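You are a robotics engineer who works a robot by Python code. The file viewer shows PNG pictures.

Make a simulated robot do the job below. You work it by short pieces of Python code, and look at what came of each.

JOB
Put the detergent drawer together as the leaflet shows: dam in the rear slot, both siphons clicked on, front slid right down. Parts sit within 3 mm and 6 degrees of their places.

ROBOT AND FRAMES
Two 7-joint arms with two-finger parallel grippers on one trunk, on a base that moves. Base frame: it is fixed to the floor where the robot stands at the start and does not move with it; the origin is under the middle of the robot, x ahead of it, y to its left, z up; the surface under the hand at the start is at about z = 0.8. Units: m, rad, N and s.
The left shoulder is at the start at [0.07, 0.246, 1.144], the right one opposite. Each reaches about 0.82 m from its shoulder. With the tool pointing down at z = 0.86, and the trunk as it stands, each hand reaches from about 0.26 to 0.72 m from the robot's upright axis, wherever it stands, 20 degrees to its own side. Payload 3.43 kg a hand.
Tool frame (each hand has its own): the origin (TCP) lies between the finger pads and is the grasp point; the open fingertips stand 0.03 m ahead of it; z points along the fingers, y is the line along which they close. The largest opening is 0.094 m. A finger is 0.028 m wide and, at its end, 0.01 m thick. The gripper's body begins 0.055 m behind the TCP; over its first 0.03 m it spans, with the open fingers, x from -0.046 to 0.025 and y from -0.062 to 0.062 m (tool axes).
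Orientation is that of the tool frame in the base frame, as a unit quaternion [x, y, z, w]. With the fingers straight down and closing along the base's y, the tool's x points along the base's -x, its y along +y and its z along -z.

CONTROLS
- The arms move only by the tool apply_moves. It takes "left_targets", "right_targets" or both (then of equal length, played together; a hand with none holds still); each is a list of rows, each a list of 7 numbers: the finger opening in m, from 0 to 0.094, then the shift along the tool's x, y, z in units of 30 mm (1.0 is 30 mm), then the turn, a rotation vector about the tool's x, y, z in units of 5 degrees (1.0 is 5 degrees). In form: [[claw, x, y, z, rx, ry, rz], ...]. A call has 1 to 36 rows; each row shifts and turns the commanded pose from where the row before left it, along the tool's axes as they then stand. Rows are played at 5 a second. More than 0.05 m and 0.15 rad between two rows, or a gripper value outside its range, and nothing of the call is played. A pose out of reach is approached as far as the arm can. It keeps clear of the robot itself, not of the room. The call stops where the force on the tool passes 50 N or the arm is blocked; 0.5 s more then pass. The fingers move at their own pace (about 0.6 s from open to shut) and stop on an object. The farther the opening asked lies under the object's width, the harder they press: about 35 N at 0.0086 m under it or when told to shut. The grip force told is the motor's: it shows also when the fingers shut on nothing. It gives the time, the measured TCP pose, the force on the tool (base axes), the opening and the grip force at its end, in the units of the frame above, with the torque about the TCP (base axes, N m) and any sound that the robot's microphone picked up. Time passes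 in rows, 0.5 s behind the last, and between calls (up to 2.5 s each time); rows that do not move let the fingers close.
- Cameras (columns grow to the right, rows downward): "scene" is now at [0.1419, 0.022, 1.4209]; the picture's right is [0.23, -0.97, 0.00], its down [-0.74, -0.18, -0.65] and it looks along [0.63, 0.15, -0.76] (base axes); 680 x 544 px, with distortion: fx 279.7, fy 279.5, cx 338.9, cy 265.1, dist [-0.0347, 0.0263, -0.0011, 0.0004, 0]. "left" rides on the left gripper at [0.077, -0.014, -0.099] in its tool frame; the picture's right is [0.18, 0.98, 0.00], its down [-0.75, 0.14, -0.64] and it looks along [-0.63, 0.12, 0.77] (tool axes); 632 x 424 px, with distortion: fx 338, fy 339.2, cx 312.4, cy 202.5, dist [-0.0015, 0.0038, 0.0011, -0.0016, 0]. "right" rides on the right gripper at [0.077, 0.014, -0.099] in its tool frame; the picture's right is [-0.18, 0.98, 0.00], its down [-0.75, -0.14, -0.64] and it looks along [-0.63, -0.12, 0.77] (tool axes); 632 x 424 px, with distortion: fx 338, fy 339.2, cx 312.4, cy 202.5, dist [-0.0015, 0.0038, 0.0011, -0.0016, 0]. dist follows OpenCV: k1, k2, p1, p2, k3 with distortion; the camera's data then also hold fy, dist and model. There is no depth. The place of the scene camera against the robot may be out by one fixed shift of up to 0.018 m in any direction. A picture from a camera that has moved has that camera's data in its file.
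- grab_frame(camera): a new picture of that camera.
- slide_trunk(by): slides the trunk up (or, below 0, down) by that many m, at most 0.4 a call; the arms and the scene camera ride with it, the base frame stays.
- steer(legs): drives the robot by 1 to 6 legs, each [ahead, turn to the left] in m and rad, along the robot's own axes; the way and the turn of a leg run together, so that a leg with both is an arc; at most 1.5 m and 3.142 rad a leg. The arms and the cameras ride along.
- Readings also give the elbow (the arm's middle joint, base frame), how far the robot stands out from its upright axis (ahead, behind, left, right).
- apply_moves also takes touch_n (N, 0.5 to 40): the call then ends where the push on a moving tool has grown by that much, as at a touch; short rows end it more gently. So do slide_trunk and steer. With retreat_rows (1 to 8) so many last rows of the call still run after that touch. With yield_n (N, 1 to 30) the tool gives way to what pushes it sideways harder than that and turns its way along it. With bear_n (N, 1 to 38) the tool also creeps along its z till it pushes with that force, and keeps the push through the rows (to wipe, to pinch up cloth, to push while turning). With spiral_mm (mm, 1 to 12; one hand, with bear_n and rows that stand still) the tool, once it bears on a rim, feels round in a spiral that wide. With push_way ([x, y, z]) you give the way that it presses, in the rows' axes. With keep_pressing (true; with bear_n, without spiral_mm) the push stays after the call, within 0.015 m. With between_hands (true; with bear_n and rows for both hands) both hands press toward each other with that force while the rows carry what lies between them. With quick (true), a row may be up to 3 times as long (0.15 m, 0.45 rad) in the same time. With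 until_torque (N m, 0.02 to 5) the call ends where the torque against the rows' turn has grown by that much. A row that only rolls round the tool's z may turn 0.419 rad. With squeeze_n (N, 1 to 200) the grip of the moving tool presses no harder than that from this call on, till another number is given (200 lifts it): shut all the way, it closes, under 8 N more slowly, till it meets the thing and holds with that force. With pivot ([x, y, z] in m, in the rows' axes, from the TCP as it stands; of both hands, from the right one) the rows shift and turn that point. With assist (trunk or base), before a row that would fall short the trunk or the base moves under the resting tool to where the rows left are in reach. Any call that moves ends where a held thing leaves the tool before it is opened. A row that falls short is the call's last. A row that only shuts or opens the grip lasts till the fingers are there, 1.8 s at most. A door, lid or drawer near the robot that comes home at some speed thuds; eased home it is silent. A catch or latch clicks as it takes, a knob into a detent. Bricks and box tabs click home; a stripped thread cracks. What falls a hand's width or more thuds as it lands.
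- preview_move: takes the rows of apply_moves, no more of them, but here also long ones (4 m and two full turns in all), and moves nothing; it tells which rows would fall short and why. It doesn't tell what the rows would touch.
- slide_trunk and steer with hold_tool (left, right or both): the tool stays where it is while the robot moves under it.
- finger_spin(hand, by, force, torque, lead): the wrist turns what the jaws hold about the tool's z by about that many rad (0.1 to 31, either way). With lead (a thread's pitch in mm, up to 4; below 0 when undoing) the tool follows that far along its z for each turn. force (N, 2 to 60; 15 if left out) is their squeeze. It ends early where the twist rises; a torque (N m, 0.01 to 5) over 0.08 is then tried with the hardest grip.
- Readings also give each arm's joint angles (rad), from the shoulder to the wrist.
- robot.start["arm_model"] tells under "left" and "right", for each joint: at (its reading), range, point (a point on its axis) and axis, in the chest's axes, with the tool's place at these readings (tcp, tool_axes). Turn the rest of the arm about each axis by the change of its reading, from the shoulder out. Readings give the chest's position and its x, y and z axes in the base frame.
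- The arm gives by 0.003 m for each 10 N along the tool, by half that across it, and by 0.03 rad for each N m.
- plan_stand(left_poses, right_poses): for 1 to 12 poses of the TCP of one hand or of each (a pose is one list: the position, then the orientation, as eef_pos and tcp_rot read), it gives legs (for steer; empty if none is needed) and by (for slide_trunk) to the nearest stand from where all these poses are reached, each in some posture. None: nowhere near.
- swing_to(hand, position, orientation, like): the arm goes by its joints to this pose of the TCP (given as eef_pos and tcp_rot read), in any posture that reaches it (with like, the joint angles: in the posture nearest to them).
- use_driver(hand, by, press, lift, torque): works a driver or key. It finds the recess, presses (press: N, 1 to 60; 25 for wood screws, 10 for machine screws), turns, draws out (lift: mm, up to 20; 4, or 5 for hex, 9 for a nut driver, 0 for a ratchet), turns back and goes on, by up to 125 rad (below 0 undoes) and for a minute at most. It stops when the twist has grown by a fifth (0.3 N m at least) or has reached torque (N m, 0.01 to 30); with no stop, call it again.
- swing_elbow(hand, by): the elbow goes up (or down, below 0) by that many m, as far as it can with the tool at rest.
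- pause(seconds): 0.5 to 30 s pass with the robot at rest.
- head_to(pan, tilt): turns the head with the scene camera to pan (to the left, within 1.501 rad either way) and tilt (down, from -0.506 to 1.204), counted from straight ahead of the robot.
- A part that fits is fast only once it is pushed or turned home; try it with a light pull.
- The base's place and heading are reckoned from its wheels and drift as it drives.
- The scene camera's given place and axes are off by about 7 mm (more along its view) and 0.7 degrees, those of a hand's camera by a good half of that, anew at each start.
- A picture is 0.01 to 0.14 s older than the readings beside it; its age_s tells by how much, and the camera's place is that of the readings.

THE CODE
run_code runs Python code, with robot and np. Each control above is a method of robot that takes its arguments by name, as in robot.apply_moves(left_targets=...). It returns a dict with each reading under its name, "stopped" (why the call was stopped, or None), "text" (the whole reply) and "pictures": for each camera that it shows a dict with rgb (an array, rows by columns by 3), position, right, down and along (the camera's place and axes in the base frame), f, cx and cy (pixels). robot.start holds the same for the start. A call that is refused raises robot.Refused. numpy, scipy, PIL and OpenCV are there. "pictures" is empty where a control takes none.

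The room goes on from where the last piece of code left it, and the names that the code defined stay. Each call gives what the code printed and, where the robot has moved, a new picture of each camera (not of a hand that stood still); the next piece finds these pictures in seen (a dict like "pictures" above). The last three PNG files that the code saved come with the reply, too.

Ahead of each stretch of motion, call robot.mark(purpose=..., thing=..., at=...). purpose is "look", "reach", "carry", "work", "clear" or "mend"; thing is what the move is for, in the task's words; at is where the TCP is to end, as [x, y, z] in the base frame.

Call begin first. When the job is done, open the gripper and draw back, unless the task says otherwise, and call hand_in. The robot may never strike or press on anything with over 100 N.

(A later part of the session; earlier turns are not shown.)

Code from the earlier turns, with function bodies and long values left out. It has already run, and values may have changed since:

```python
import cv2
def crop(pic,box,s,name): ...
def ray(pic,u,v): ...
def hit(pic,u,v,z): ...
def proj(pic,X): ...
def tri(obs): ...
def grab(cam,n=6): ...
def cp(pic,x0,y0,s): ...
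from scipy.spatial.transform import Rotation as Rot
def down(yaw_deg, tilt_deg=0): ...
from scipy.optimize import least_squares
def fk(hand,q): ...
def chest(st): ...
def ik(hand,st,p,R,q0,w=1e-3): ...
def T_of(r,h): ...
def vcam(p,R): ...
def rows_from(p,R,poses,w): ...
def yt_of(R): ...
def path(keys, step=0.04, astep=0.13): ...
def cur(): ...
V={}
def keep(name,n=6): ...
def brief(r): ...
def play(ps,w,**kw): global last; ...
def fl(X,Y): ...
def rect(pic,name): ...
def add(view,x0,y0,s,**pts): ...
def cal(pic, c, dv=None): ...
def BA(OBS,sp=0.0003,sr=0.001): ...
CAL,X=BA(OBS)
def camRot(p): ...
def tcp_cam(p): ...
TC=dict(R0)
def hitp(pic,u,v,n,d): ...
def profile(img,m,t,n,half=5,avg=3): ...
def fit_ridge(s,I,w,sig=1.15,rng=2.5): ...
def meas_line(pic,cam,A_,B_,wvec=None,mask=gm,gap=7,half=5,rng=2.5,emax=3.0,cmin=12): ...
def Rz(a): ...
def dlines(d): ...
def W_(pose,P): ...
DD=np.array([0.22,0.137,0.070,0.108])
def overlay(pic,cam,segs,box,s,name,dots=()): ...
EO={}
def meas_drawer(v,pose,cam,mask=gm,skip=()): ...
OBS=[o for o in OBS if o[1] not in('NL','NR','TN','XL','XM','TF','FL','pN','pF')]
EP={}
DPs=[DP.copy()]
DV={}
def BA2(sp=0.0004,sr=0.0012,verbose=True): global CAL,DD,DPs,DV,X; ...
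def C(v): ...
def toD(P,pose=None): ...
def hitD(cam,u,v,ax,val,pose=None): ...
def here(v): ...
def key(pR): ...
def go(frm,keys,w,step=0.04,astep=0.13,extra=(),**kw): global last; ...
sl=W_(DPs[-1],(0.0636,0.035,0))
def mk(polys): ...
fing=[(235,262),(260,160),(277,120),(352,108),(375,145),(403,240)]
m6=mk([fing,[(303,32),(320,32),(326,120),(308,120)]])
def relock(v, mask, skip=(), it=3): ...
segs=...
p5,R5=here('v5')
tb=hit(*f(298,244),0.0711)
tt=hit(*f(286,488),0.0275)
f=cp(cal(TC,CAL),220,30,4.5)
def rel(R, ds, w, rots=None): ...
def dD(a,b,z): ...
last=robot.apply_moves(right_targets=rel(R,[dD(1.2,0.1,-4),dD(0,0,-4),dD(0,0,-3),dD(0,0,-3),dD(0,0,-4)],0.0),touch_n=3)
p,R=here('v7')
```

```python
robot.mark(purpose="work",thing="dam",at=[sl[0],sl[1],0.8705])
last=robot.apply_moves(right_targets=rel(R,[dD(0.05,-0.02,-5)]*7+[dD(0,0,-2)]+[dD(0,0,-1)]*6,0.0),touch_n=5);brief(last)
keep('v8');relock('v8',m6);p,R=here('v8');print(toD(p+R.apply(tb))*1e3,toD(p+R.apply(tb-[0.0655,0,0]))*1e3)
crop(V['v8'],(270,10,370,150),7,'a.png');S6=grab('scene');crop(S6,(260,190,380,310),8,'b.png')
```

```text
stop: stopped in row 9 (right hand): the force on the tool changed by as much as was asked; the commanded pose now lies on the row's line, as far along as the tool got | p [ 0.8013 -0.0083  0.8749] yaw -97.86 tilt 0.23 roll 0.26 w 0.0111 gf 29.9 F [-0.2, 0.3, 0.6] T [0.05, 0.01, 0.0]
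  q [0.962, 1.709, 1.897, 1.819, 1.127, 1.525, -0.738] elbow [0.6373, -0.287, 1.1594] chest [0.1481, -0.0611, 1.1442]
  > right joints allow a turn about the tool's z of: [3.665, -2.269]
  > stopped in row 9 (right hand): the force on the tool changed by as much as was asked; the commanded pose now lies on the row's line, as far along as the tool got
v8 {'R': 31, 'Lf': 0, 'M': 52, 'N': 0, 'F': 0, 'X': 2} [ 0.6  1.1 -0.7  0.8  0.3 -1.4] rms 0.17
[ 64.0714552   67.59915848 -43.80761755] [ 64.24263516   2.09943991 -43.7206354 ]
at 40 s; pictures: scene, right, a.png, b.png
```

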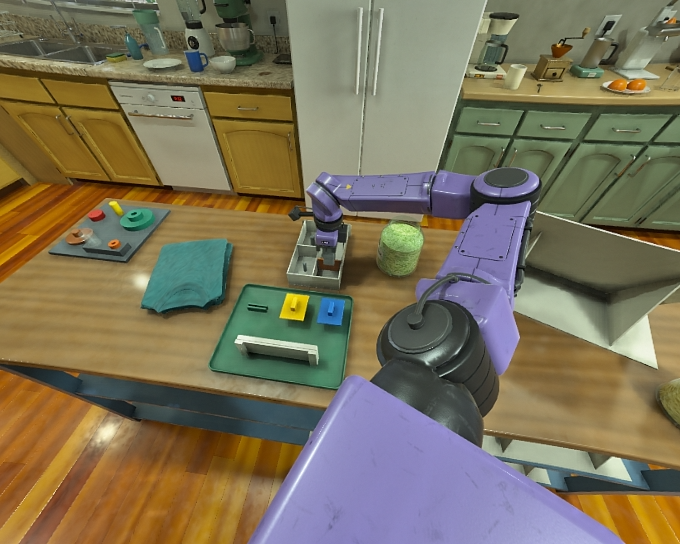

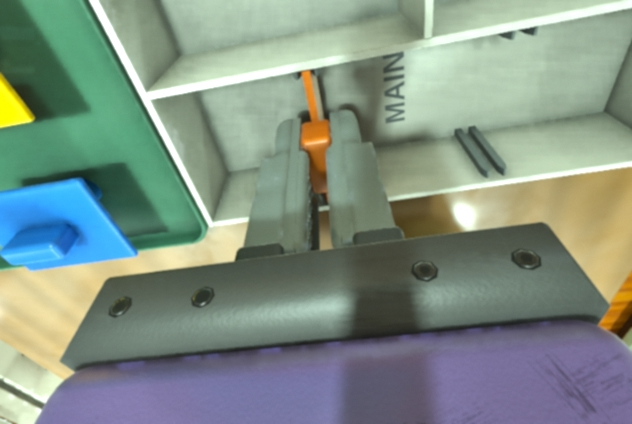

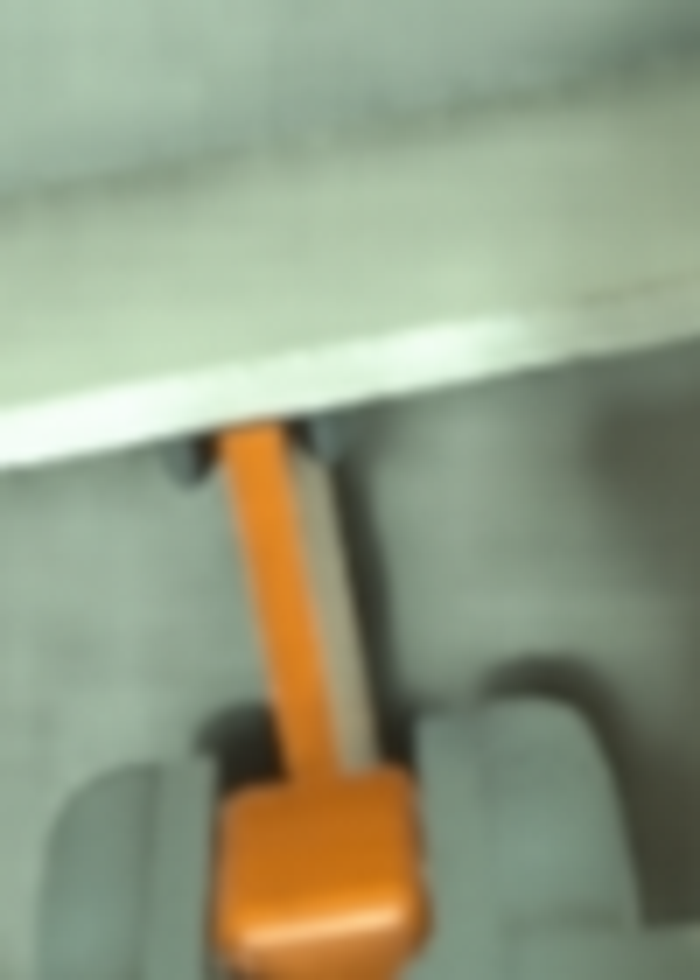

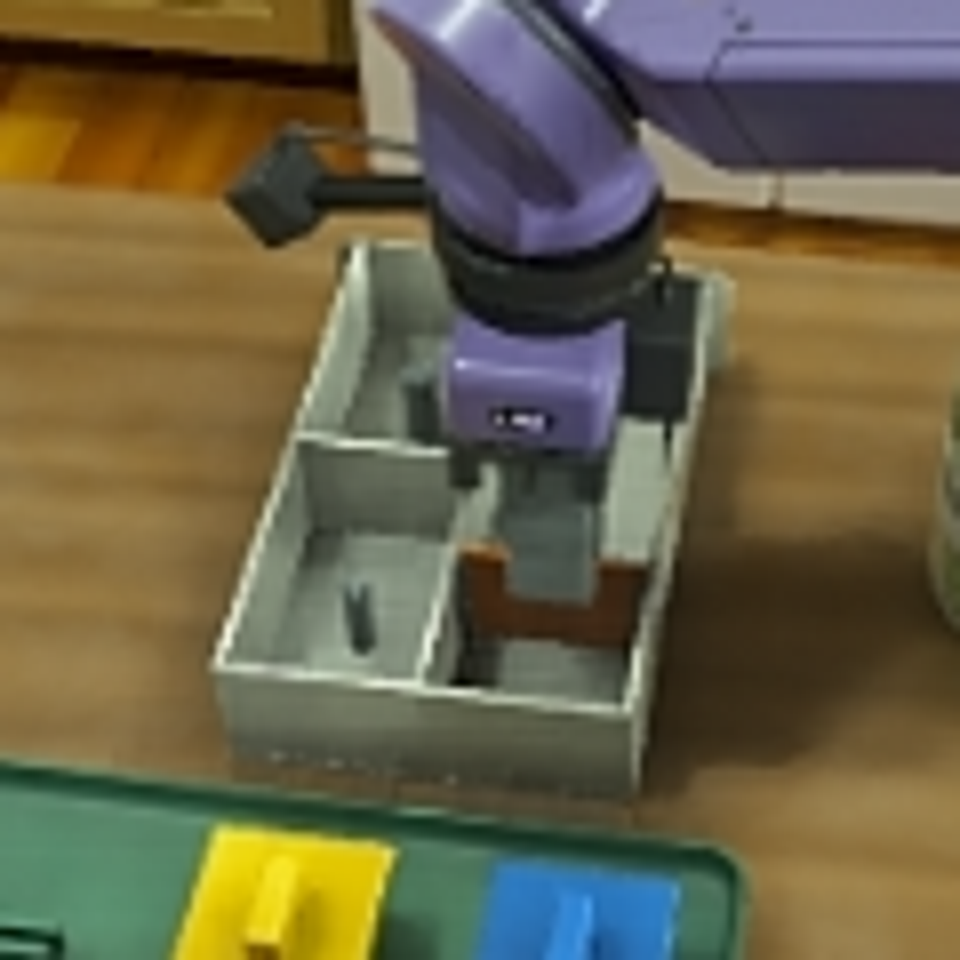

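```python
last=robot.apply_moves(right_targets=[[0,0,0,0,0,0,0]]*3,bear_n=10);brief(last)
keep('v9');relock('v9',m6);p,R=here('v9');print(toD(p+R.apply(tb))*1e3,toD(p+R.apply(tb-[0.0655,0,0]))*1e3)
crop(V['v9'],(270,10,370,150),7,'a.png')
segs=[W_(DPs[-1],[a,b]) for a,b,_ in dlines(DD).values()]+[W_(DPs[-1],[(0.0015,0.0684,z),(0.0015,0.0015,z),(0.2185,0.0015,z),(0.2185,0.0684,z)]) for z in(-0.047,)]
overlay(V['v9'],C('v9'),segs,(120,0,632,240),2.7,'b.png')
```

```text
stop: None | p [ 0.801  -0.0084  0.8747] yaw -97.87 tilt -0.21 roll 0.64 w 0.0111 gf 30.3 F [-0.1, -0.4, 9.7] T [0.05, -0.04, 0.0]
  q [0.963, 1.707, 1.894, 1.817, 1.127, 1.517, -0.735] elbow [0.6373, -0.287, 1.1594] chest [0.1463, -0.0612, 1.1448]
  > right joints allow a turn about the tool's z of: [3.665, -2.269]
v9 {'R': 31, 'Lf': 0, 'M': 56, 'N': 34, 'F': 0, 'X': 2} [-0.6  1.  -0.5 -0.6  0.1 -1.5] rms 0.14
[ 64.17780119  67.65433998 -43.92838161] [ 64.30156844   2.15450348 -44.00648672]
at 41 s; pictures: scene, a.png, b.png
```

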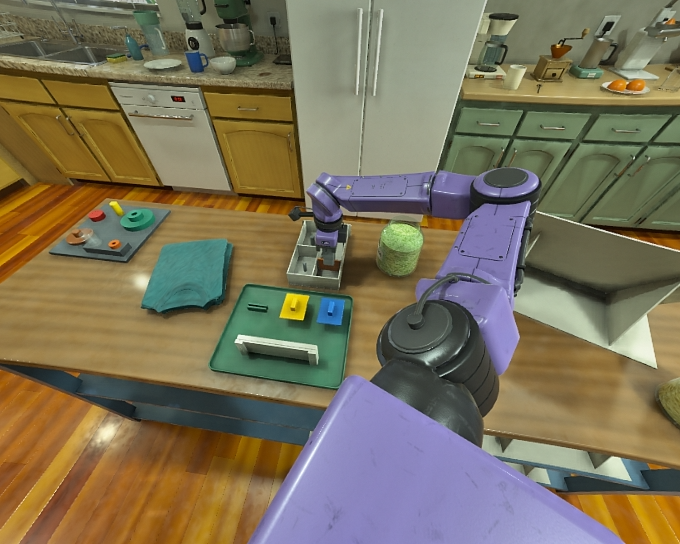

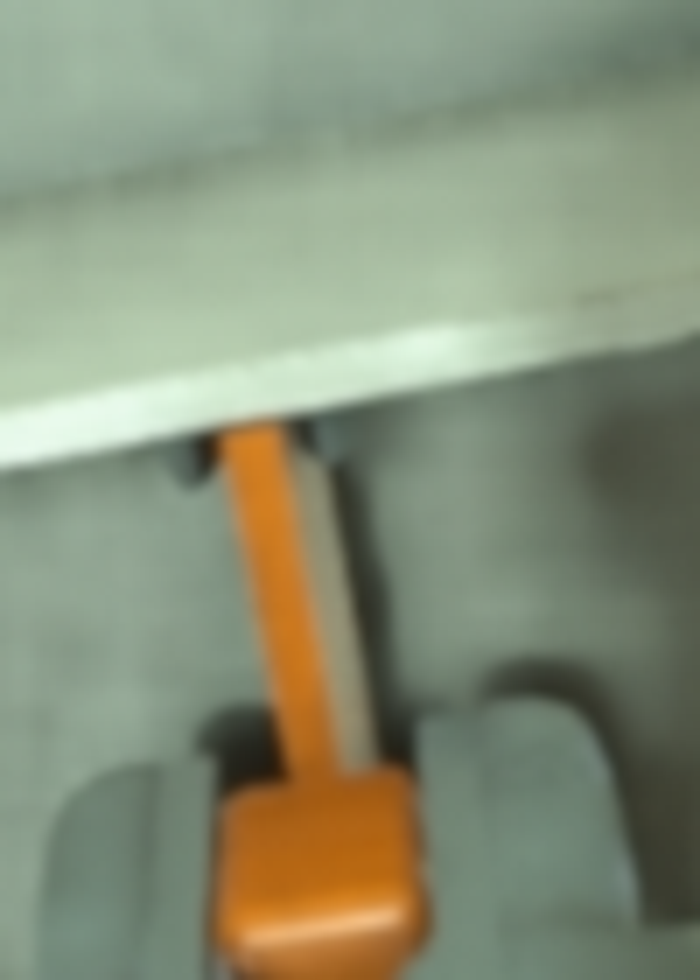

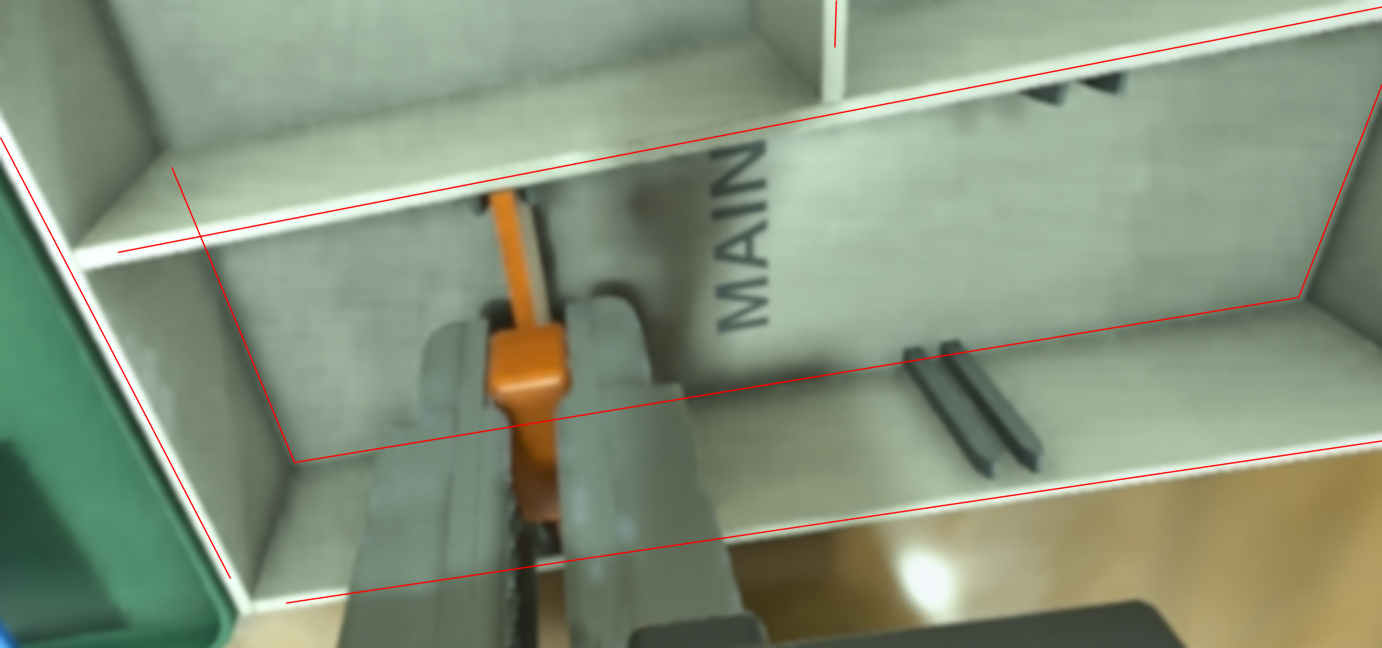

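```python
for k in X:
    if k[0] in 'by': print(k,X[k].round(4))
f=cp(C('v6'),0,0,2.2);bc=np.array([hit(*f(*c),0.8375) for c in((53,325),(280,284),(371,440))]);print(bc.round(4))
bcen=(bc[0]+bc[2])/2;byaw=np.degrees(np.arctan2(*(bc[1]-bc[0])[[1,0]]));print(bcen,byaw,np.linalg.norm(bc[1]-bc[0]),np.linalg.norm(bc[2]-bc[1]))
h=here('v9')
keys=[[h[0][0],h[0][1],0.905,-98,0],[0.74,-0.012,0.935,-55,0],[bcen[0],bcen[1],0.925,byaw,0]]
ps=path([key(h)]+keys,0.03,0.14);print(len(ps))
more=path([keys[-1],[bcen[0],bcen[1],0.87,byaw,0],[0.7,0.02,0.93,-8,0],[0.80,0.06,0.87,-8,0],[0.91,0.045,0.92,-8,0],[0.91,0.045,0.87,-8,0]],0.04)
print(robot.preview_move(right_targets=rows_from(*h,ps+more,0.05))['text'])
crop(V['v7'],(0,0,200,250),4.4,'a.png')
```

```text
bFL [0.6809 0.0065 0.8373]
bFR [ 0.6725 -0.0501  0.8378]
yFL [0.6933 0.0959 0.837 ]
yFR [0.686  0.0385 0.8371]
yNL [0.6223 0.1058 0.8372]
yNR [0.6144 0.0485 0.8374]
[[ 0.6109  0.0168  0.8375]
 [ 0.6811  0.0066  0.8375]
 [ 0.6723 -0.0504  0.8375]]
[ 0.64159254 -0.01681632  0.8375    ] -8.26477143523896 0.07090967236545437 0.05763321835064874
14
every row is in reach
at 41 s; pictures: scene, a.png
```

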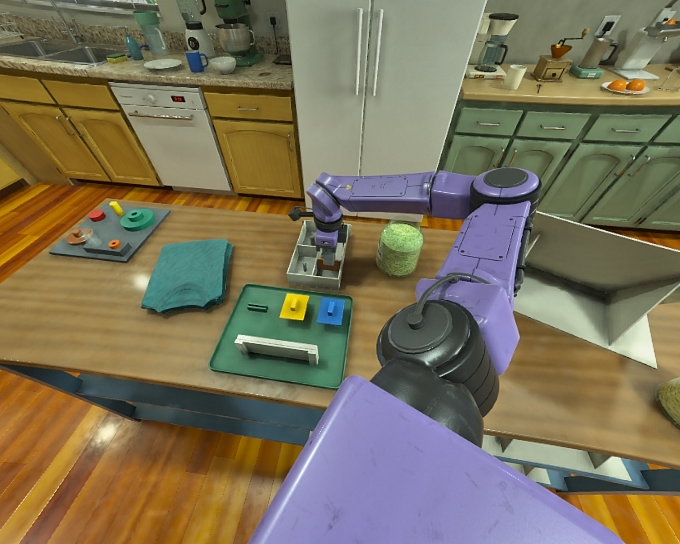

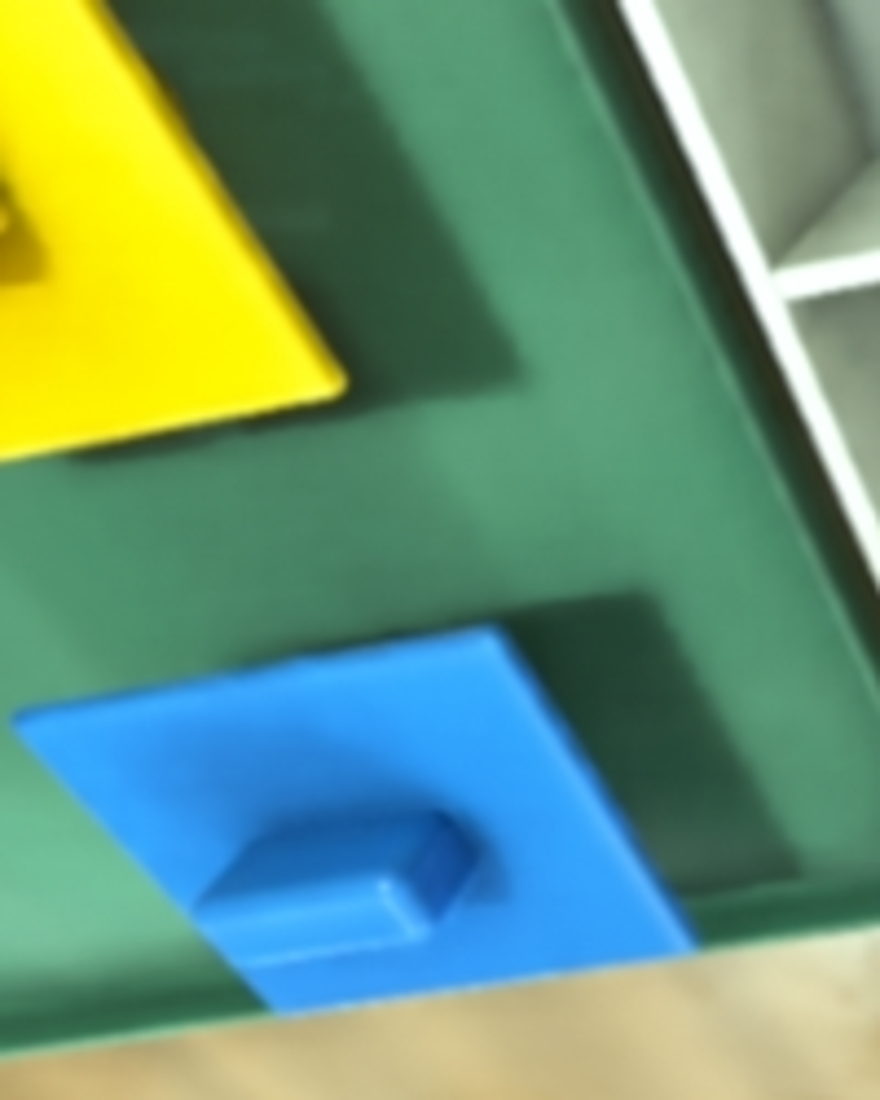

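```python
robot.mark(purpose="clear",thing="dam",at=[h[0][0],h[0][1],0.905])
last=robot.apply_moves(right_targets=[[0.03,0,0,0,0,0,0]]);brief(last)
keep('v10',2);h=here('v10')
robot.mark(purpose="reach",thing="blue siphon",at=[bcen[0],bcen[1],0.87])
keys=[[h[0][0],h[0][1],0.905,-98,0],[0.74,-0.012,0.93,-55,0],[bcen[0],bcen[1],0.915,byaw,0]]
go(h,keys,(0.03,0.044),step=0.03,astep=0.14)
keep('b1');crop(V['b1'],(120,0,632,290),2.6,'a.png');print(key(here('b1')))
S7=grab('scene');crop(S7,(230,190,380,380),6,'b.png')
```

```text
stop: None | p [ 0.8015 -0.0084  0.8746] yaw -97.87 tilt -0.20 roll 0.47 w 0.0298 gf 0.1 F [-0.6, -0.1, -0.3] T [-0.03, 0.0, 0.03]
  q [0.967, 1.71, 1.89, 1.82, 1.129, 1.518, -0.735] elbow [0.6373, -0.287, 1.1594] chest [0.149, -0.061, 1.1453]
  > right joints allow a turn about the tool's z of: [3.665, -2.269]
stop: None | p [ 0.6403 -0.016   0.9109] yaw -8.49 tilt -0.09 roll -0.35 w 0.0448 gf 0.1 F [-0.5, -0.6, -0.8] T [0.0, -0.01, 0.01]
  q [0.944, 1.965, 1.944, 2.431, 1.122, 1.506, -1.906] elbow [0.5995, -0.3291, 1.2023] chest [0.1489, -0.061, 1.1452]
  > right joints allow a turn about the tool's z of: [5.061, -1.047]
[np.float64(0.6401741387545246), np.float64(-0.01710142704943466), np.float64(0.911350278255826), np.float64(-8.442062401196468), np.float64(-0.10301761653715868)]
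at 46 s; pictures: scene, right, a.png, b.png
```

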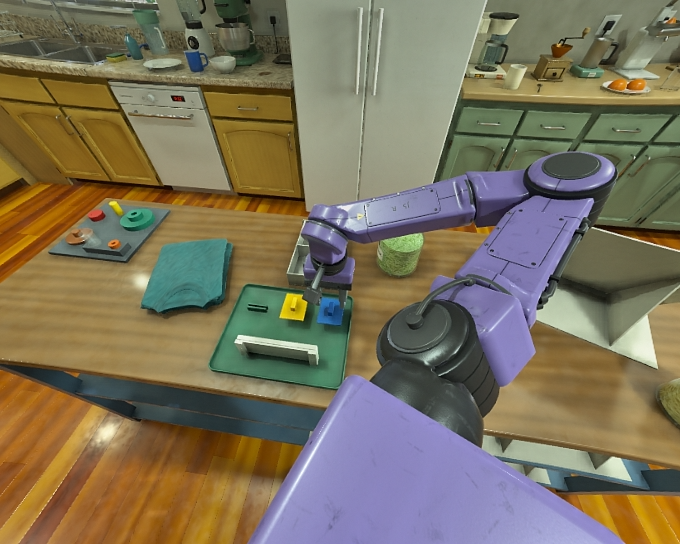

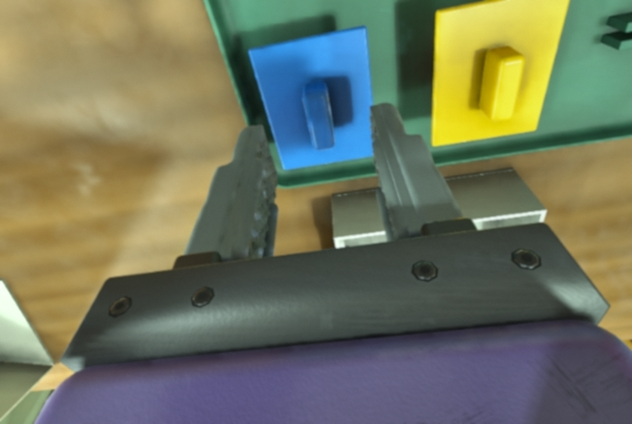

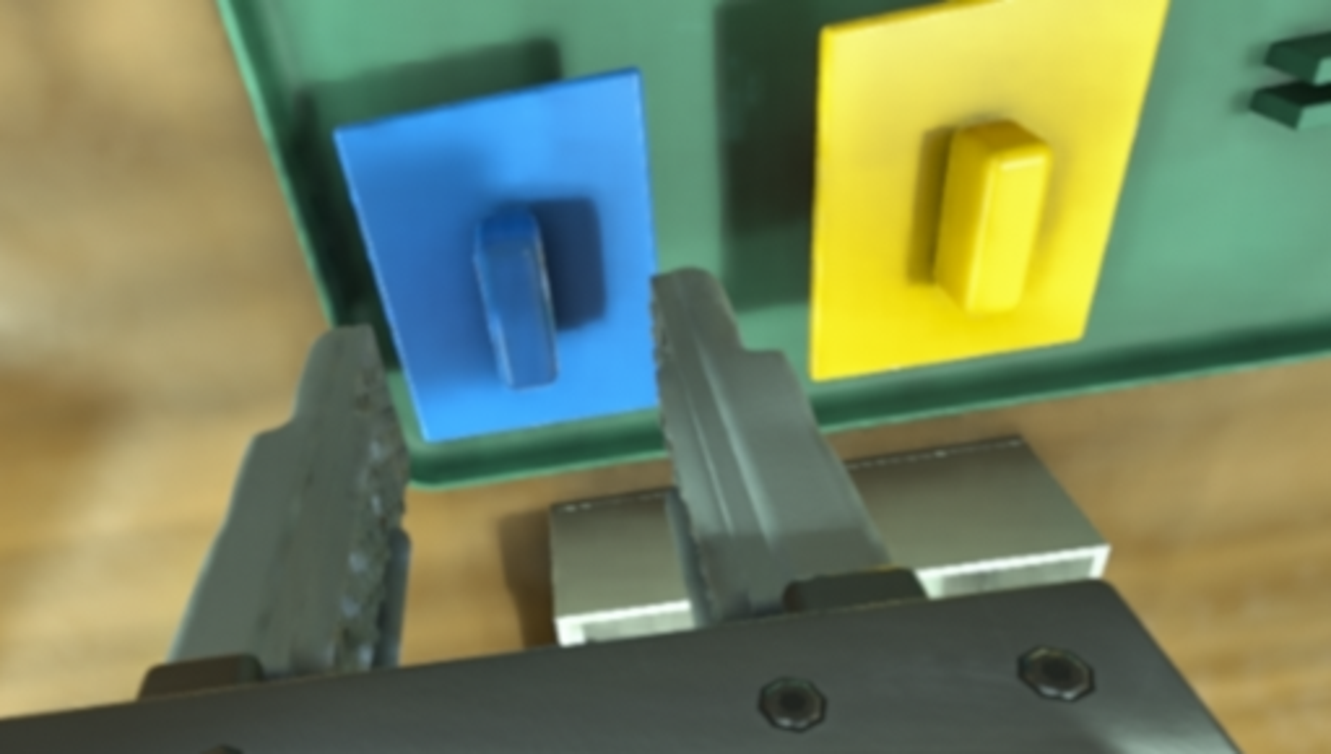

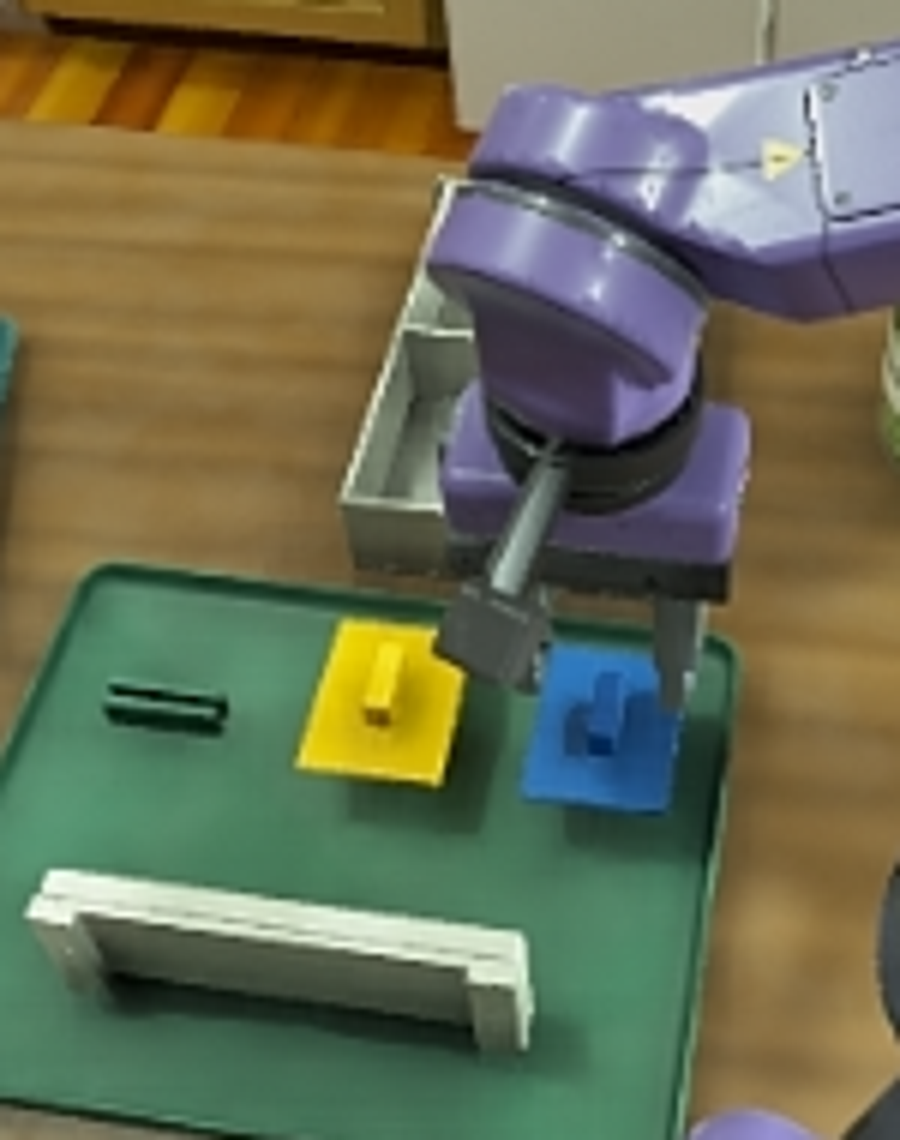

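```python
OBS=[o for o in OBS if not(o[0]=='v1' and o[1]=='yFR')]
for k in('v7','v8','v5'): EO.pop(k,None)
add('b1',120,0,2.6,bNR=(335,135),bNL=(639,73),bFR=(426,442),yNR=(824,32),yFR=(814,381),yFL=(1084,340),yfinF=(996,311),yfinN=(1020,155),bfinF=(533,386),D_NL=(1103,551),D_NR=(567,626))
add('v3',220,0,4.4,yfinF=(632,928),yfinN=(465,953))
add('v6',0,0,2.2,bfinF=(240,413))
add('v2',100,0,3,D_NL=(360,208),D_NR=(513,618));add('v1',150,0,4.4,D_NL=(967,203),D_NR=(380,388))
BA2()
for k in X:
    if k[0] in 'byD': print(k,X[k].round(4))
p,R=here('b1');print(key((p,R)))
bc=np.mean([X['b'+k] for k in('NL','NR','FL','FR')],0);yc=np.mean([X['y'+k] for k in('NL','NR','FL','FR')],0)
def yawof(n):
    d=X[n+'FL']+X[n+'FR']-X[n+'NL']-X[n+'NR'];e=X[n+'FL']-X[n+'FR']+X[n+'NL']-X[n+'NR'];return np.degrees(np.arctan2(d[1],d[0])),np.degrees(np.arctan2(-e[0],e[1]))
print(bc,yawof('b'),yc,yawof('y'))
```

```text
cal [-4.2  2.6 -0.3 -0.7  4.3  1.6 -2. ] sd [0.3 0.9 1.2 1.3 1.3 1.3 2.1] ft [0.0137 0.0304] [[0.4, 0.2], [-0.9, 0.4], [0.2, -0.1], [-1.3, 1.0]]
dims [220.  136.7  69.9 108.6]
drawer [ 0.7338 -0.0346  0.8471] -8.07 [0.3 0.4 1.5 1.7]
  b1 [-0.5  0.4 -0.9  0.5  1.6 -0.5] 
  r4 [ 0.2 -0.1  0.1 -0.2 -0.8  0.6] 0.09
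  v1 [-0.6  0.1  0.  -0.1  1.8  1.5] 0.1
  v2 [ 0.7  0.5  0.2 -0.  -0.9  0.1] 0.12
  v3 [ 0.4 -0.5  0.4 -1.6 -1.3 -0.8] 0.1
  v4 [ 0.1 -0.4  0.1 -0.8 -0.1 -0.1] 0.02
  v6 [ 0.  -0.4 -0.1 -0.   0.1  0.8] 0.1
  v9 [-0.3  0.5 -0.1  0.3  0.1 -0.7] 0.14
[(('b1', 'yFR'), array([-0.8,  0.6])), (('v1', 'D_pNb'), array([0. , 0.7]))]
D_NL [ 0.0003  0.1365 -0.0008]
D_NR [ 0.0006  0.0004 -0.0002]
D_pF [ 0.1632  0.1036 -0.0148]
D_pFb [ 0.1644  0.1032 -0.0466]
D_pN [ 0.0538  0.1032 -0.0155]
D_pNb [ 0.0535  0.1033 -0.0462]
bFL [0.6814 0.0062 0.8379]
bFR [ 0.6729 -0.0509  0.8378]
bNL [0.6109 0.0158 0.8377]
bfinF [ 0.6564 -0.0194  0.8553]
yFL [0.6939 0.0958 0.8381]
yFR [0.6862 0.0382 0.8376]
yNL [0.6227 0.1054 0.8379]
yNR [0.6149 0.048  0.838 ]
yfinF [0.669  0.07   0.8559]
yfinN [0.6398 0.0735 0.8555]
[np.float64(0.6394994849000241), np.float64(-0.01672495592091428), np.float64(0.9103485097289017), np.float64(-8.468474143769916), np.float64(-0.19791773879850874)]
Traceback (most recent call last):
  File "code41", line 12, in <module>
    bc=np.mean([X['b'+k] for k in('NL','NR','FL','FR')],0);yc=np.mean([X['y'+k] for k in('NL','NR','FL','FR')],0)
                ~^^^^^^^
KeyError: 'bNR'
at 46 s; pictures: none, as the robot has not moved
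```

```python
X['bNR']=hit(*cp(C('b1'),120,0,2.6)(335,135),0.8378)
bc=np.mean([X['b'+k] for k in('NL','NR','FL','FR')],0);yc=np.mean([X['y'+k] for k in('NL','NR','FL','FR')],0)
def yawof(n):
    d=X[n+'FL']+X[n+'FR']-X[n+'NL']-X[n+'NR'];e=X[n+'FL']-X[n+'FR']+X[n+'NL']-X[n+'NR'];return np.degrees(np.arctan2(d[1],d[0])),np.degrees(np.arctan2(-e[0],e[1]))
print(bc,yawof('b'),yc,yawof('y'));byaw=np.mean(yawof('b'));yyaw=np.mean(yawof('y'))
robot.mark(purpose="reach",thing="blue siphon",at=[bc[0],bc[1],0.870])
go(here('b1'),[[bc[0],bc[1],0.8703,byaw,0]],(0.044,0.024),step=0.015)
keep('b2');crop(V['b2'],(180,20,480,260),4,'a.png');print(key(here('b2')))
```

```text
[ 0.64197611 -0.0174779   0.83779443] (np.float64(-7.878249481113626), np.float64(-8.322983013746807)) [0.65441668 0.07183243 0.83787131] (np.float64(-7.769278352685883), np.float64(-7.676258843406167))
stop: None | p [ 0.6423 -0.0175  0.8709] yaw -8.15 tilt -0.11 roll -0.01 w 0.0237 gf 0.1 F [1.2, -0.2, 3.2] T [-0.02, -0.02, -0.04]
  q [0.916, 1.915, 1.838, 2.395, 1.056, 1.393, -1.847] elbow [0.6048, -0.322, 1.1946] chest [0.1486, -0.0611, 1.1453]
  > right joints allow a turn about the tool's z of: [4.887, -1.222]
[np.float64(0.6420764611011273), np.float64(-0.018085087005360156), np.float64(0.8720921093063706), np.float64(-8.287950033434345), np.float64(-0.17628137415994638)]
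at 47 s; pictures: scene, right, a.png
```

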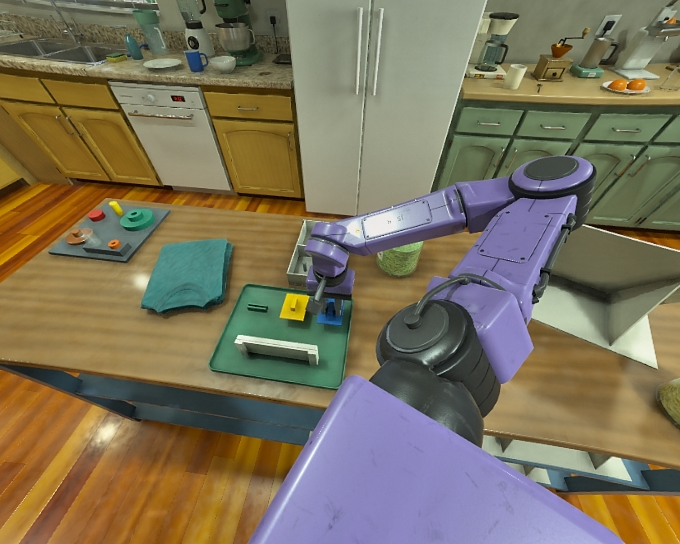

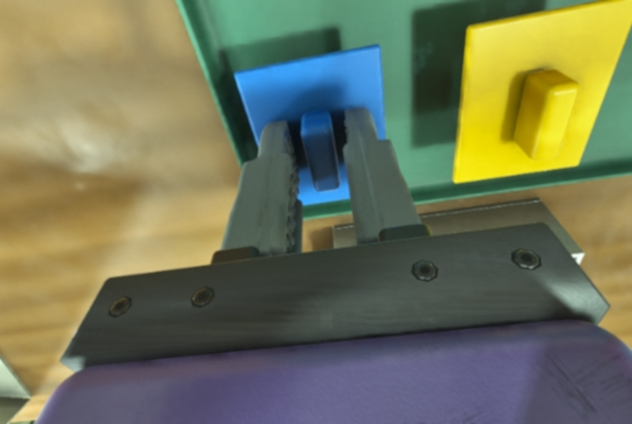

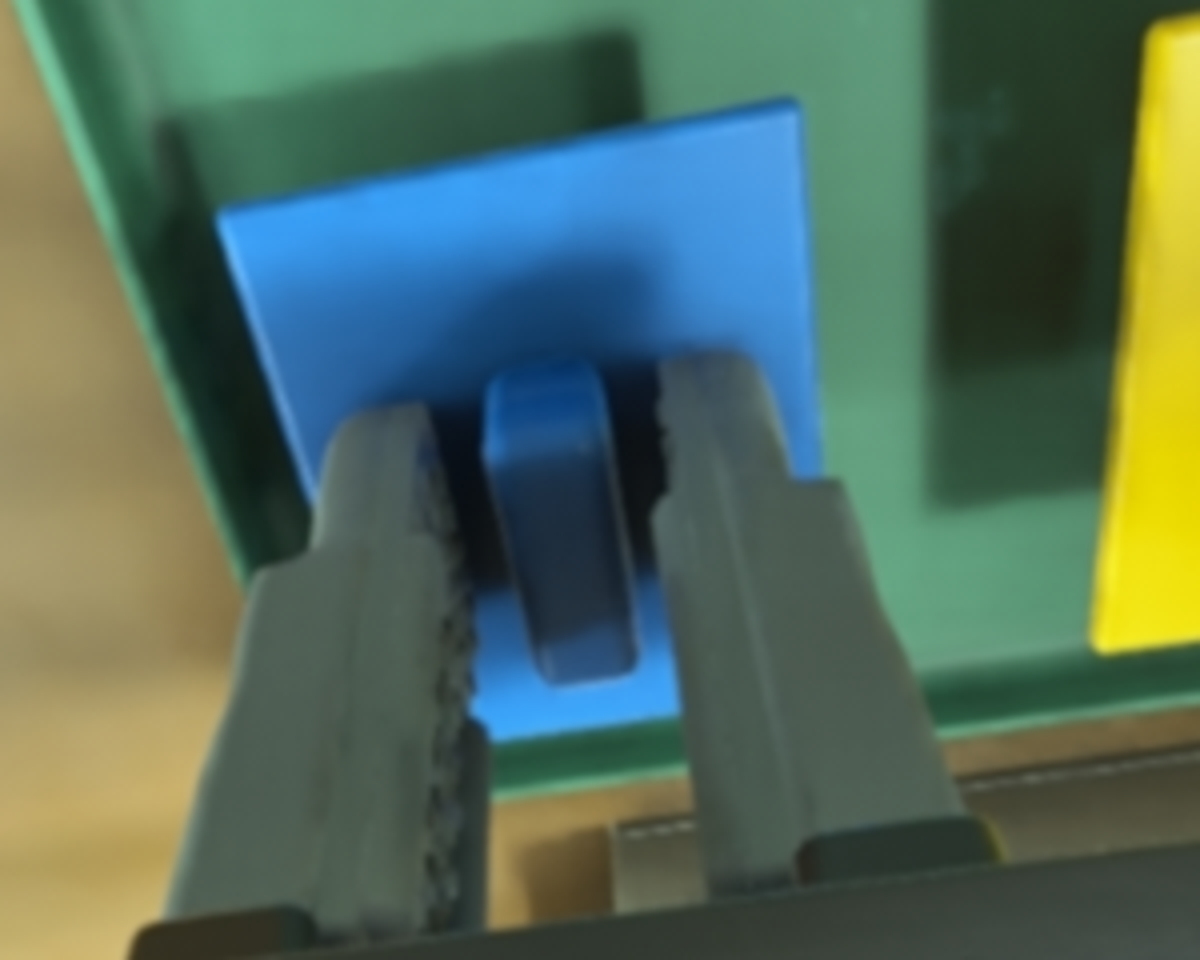

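```python
last=robot.apply_moves(right_targets=[[0.02,0,0,-0.0012/0.03,0,0,0],[0,0,0,0,0,0,0]],squeeze_n=40);brief(last)
keep('b3')
def fit_cap(v,x0=None,show='a.png'):
    cam=cal(TC,CAL);hl,hw,th=0.036,0.029,0.003
    x=np.array([0,0,0.0325,0,0,0.]) if x0 is None else x0.copy()
    L=[((hl,-hw+.003,th),(hl,hw-.003,th)),((hl-.003,-hw,0),(0.006,-hw,0)),((hl-.003,hw,0),(0.0,hw,0)),((-hl,-0.009,0),(-hl,-0.002,0))]
    T=lambda x,P:np.array(P)@cv2.Rodrigues(x[3:])[0].T+x[:3]
    for it in range(3):
        o=[]
        for j,(a,b) in enumerate(L):
            o+=[(np.array(a)*(1-m[0])+np.array(b)*m[0],m[1],m[2],j) for m in meas_line(V[v],cam,T(x,a),T(x,b),None,mask=None,gap=5,half=6 if it==0 else 4,rng=4 if it==0 else 2,emax=8)]
        g=lambda y:np.r_[np.sum((proj(cam,T(y,[m[0] for m in o]))-[m[1] for m in o])*[m[2] for m in o],1)/0.5,y[3:5]/0.006,(y[2]-0.0325)/0.002]
        s=least_squares(g,x,x_scale=1e-3,loss='soft_l1');x=s.x
    print('cap',(x[:3]*1e3).round(2),np.degrees(x[3:]).round(2),[sum(m[3]==j for m in o) for j in range(4)],(np.std(s.fun[:-3])*.5).round(2))
    overlay(V[v],cam,[T(x,l) for l in L],(200,20,440,230),4.5,show,[m[1] for m in o]);return x
fit_cap('b2',show='b.png');capb=fit_cap('b3')
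```

```text
stop: None | p [ 0.6421 -0.0175  0.8711] yaw -8.15 tilt -0.11 roll -0.01 w 0.0107 gf 35.4 F [-0.2, 1.0, 1.6] T [-0.02, 0.0, -0.02]
  q [0.918, 1.916, 1.836, 2.396, 1.056, 1.391, -1.847] elbow [0.6055, -0.3254, 1.1958] chest [0.1487, -0.061, 1.1452]
  > right joints allow a turn about the tool's z of: [4.887, -1.222]
cap [-1.12  0.27 33.91] [ 0.05  0.44 -0.37] [22, 13, 16, 3] 0.21
cap [-1.12 -0.13 34.14] [ 0.03  0.72 -0.37] [22, 13, 16, 3] 0.22
at 48 s; pictures: scene, right, b.png, a.png
```

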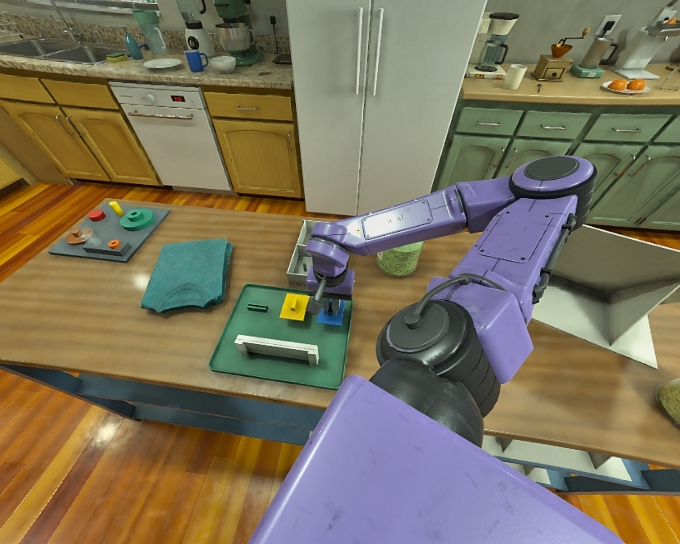

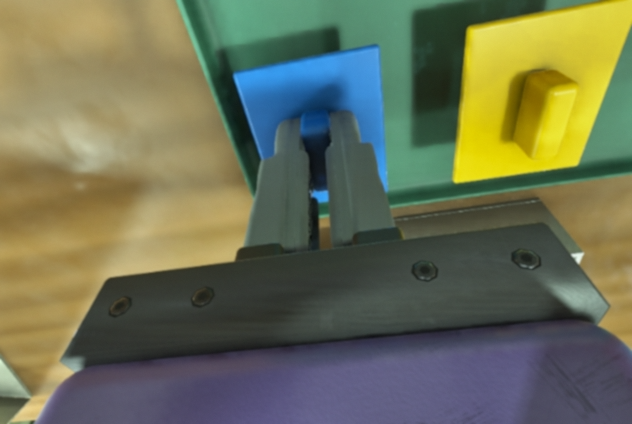

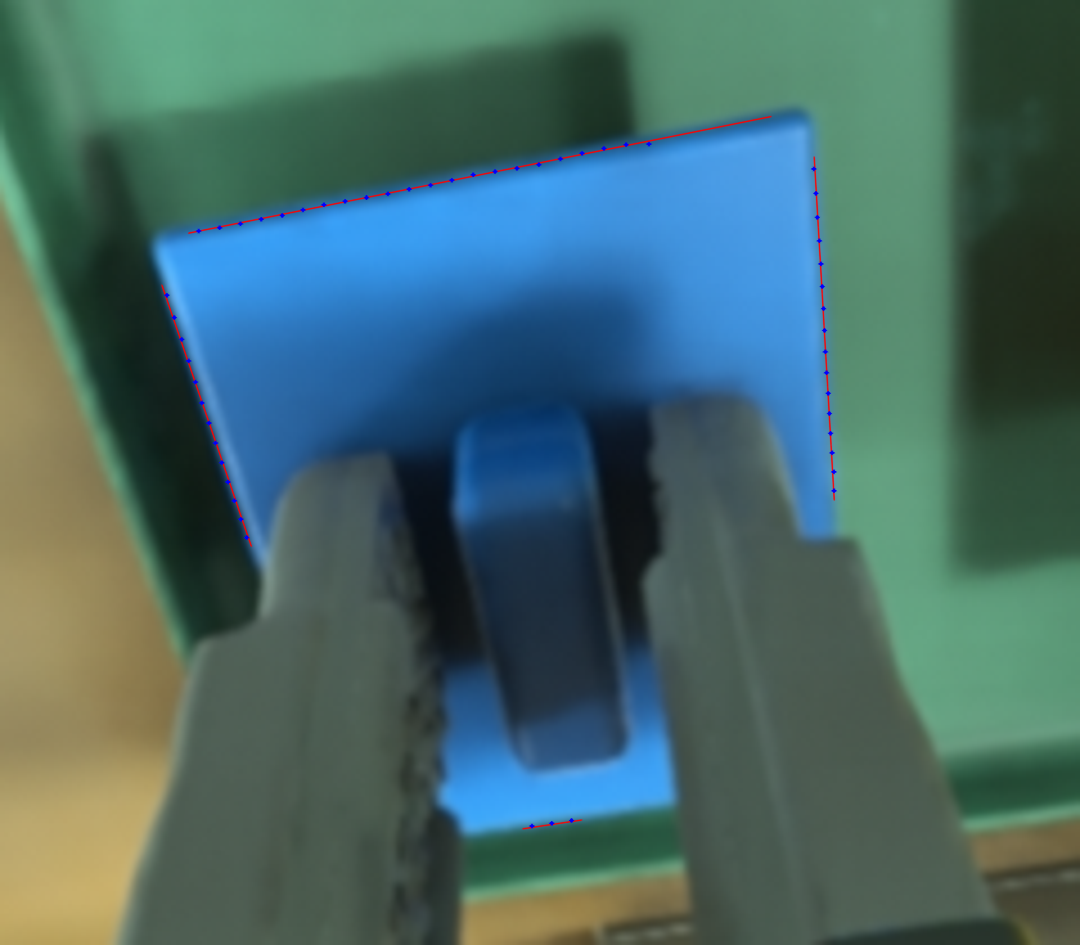

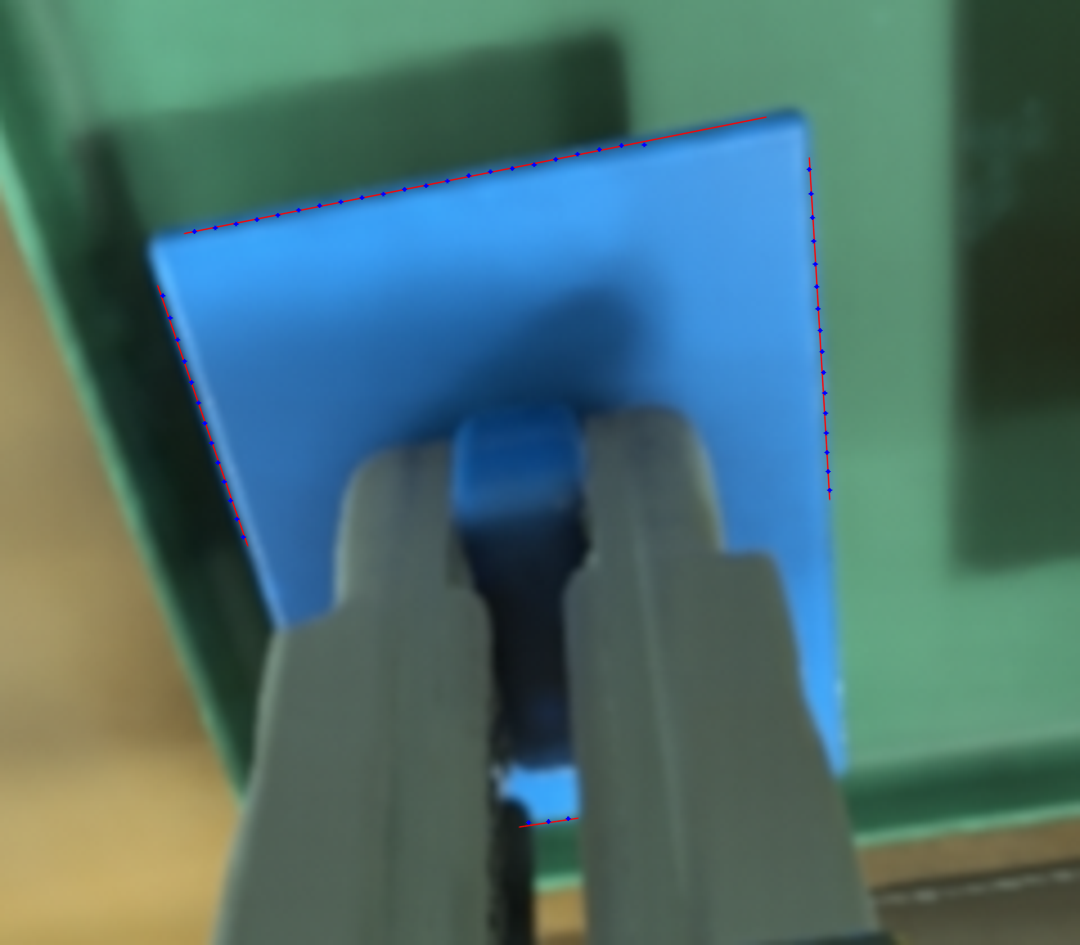

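```python
add('b2',180,20,4,bNR=(217,216),bNL=(799,105),yNR=(1153,28),yFR=(1095,657))
BA2(verbose=False)
bc=np.mean([X['b'+k] for k in('NL','NR','FL','FR')],0)
p,R=here('b2');print(key((p,R)),DV['b2']*1e3,R.inv().apply(bc-p)*1e3,R.inv().apply(bc-[0,0,0.037]-p)*1e3)
tipb=R.inv().apply(bc-[0,0,0.037]-p)+[0,-0.0004,0.0002]
h=(p+[0,0,0.0012],R);yw=np.degrees(DPs[-1][3])
pn=W_(DPs[-1],(0.0537,0.1033,0))
zh=DPs[-1][2]+tipb[2]+0.004
robot.mark(purpose="carry",thing="blue siphon",at=[pn[0],pn[1],0.871])
go(h,[[p[0],p[1],0.90,yw,0],[p[0]+0.04,p[1]+0.015,0.937,yw,0],[pn[0]-0.03,pn[1]-0.012,0.937,yw,0],[pn[0],pn[1],zh,yw,0]],0.0,step=0.028)
keep('b4');crop(V['b4'],(120,0,520,270),3.3,'b.png');print(pn,key(here('b4')))
```

```text
cal [-4.2  2.6 -0.4 -0.6  4.5  1.1 -2.1] sd [0.3 0.9 1.2 1.3 1.3 1.3 2. ] ft [0.0137 0.0304] [[0.4, 0.1], [-1.1, 0.5], [0.1, -0.1], [-1.5, 1.1]]
dims [220.  136.7  69.9 108.6]
drawer [ 0.7339 -0.0346  0.8472] -8.04 [0.3 0.3 1.5 1.7]
[np.float64(0.6418381278112043), np.float64(-0.0177530763060212), np.float64(0.871760324405846), np.float64(-8.26160880965782), np.float64(-0.21305955234469118)] [-0.18928615  0.27185814 -0.2801572   0.26548779  0.61004104  0.45855455] [-0.54335196  0.1415199  34.62187134] [-0.68093907  0.20667642 71.62155816]
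stop: None | p [0.8006 0.0619 0.9237] yaw -7.57 tilt 0.45 roll 0.14 w 0.0107 gf 35.0 F [-0.3, -0.1, 0.2] T [-0.01, -0.01, 0.0]
  q [0.965, 1.503, 2.121, 1.731, 0.935, 1.843, -2.354] elbow [0.6639, -0.2431, 1.1308] chest [0.1482, -0.0607, 1.1442]
  > right joints allow a turn about the tool's z of: [5.411, -0.524]
[0.80151314 0.06015872 0.84723343] [np.float64(0.8007284897398574), np.float64(0.061339639521281485), np.float64(0.9223200368502943), np.float64(-7.641200206226164), np.float64(0.3140570395853312)]
at 51 s; pictures: scene, right, b.png
```

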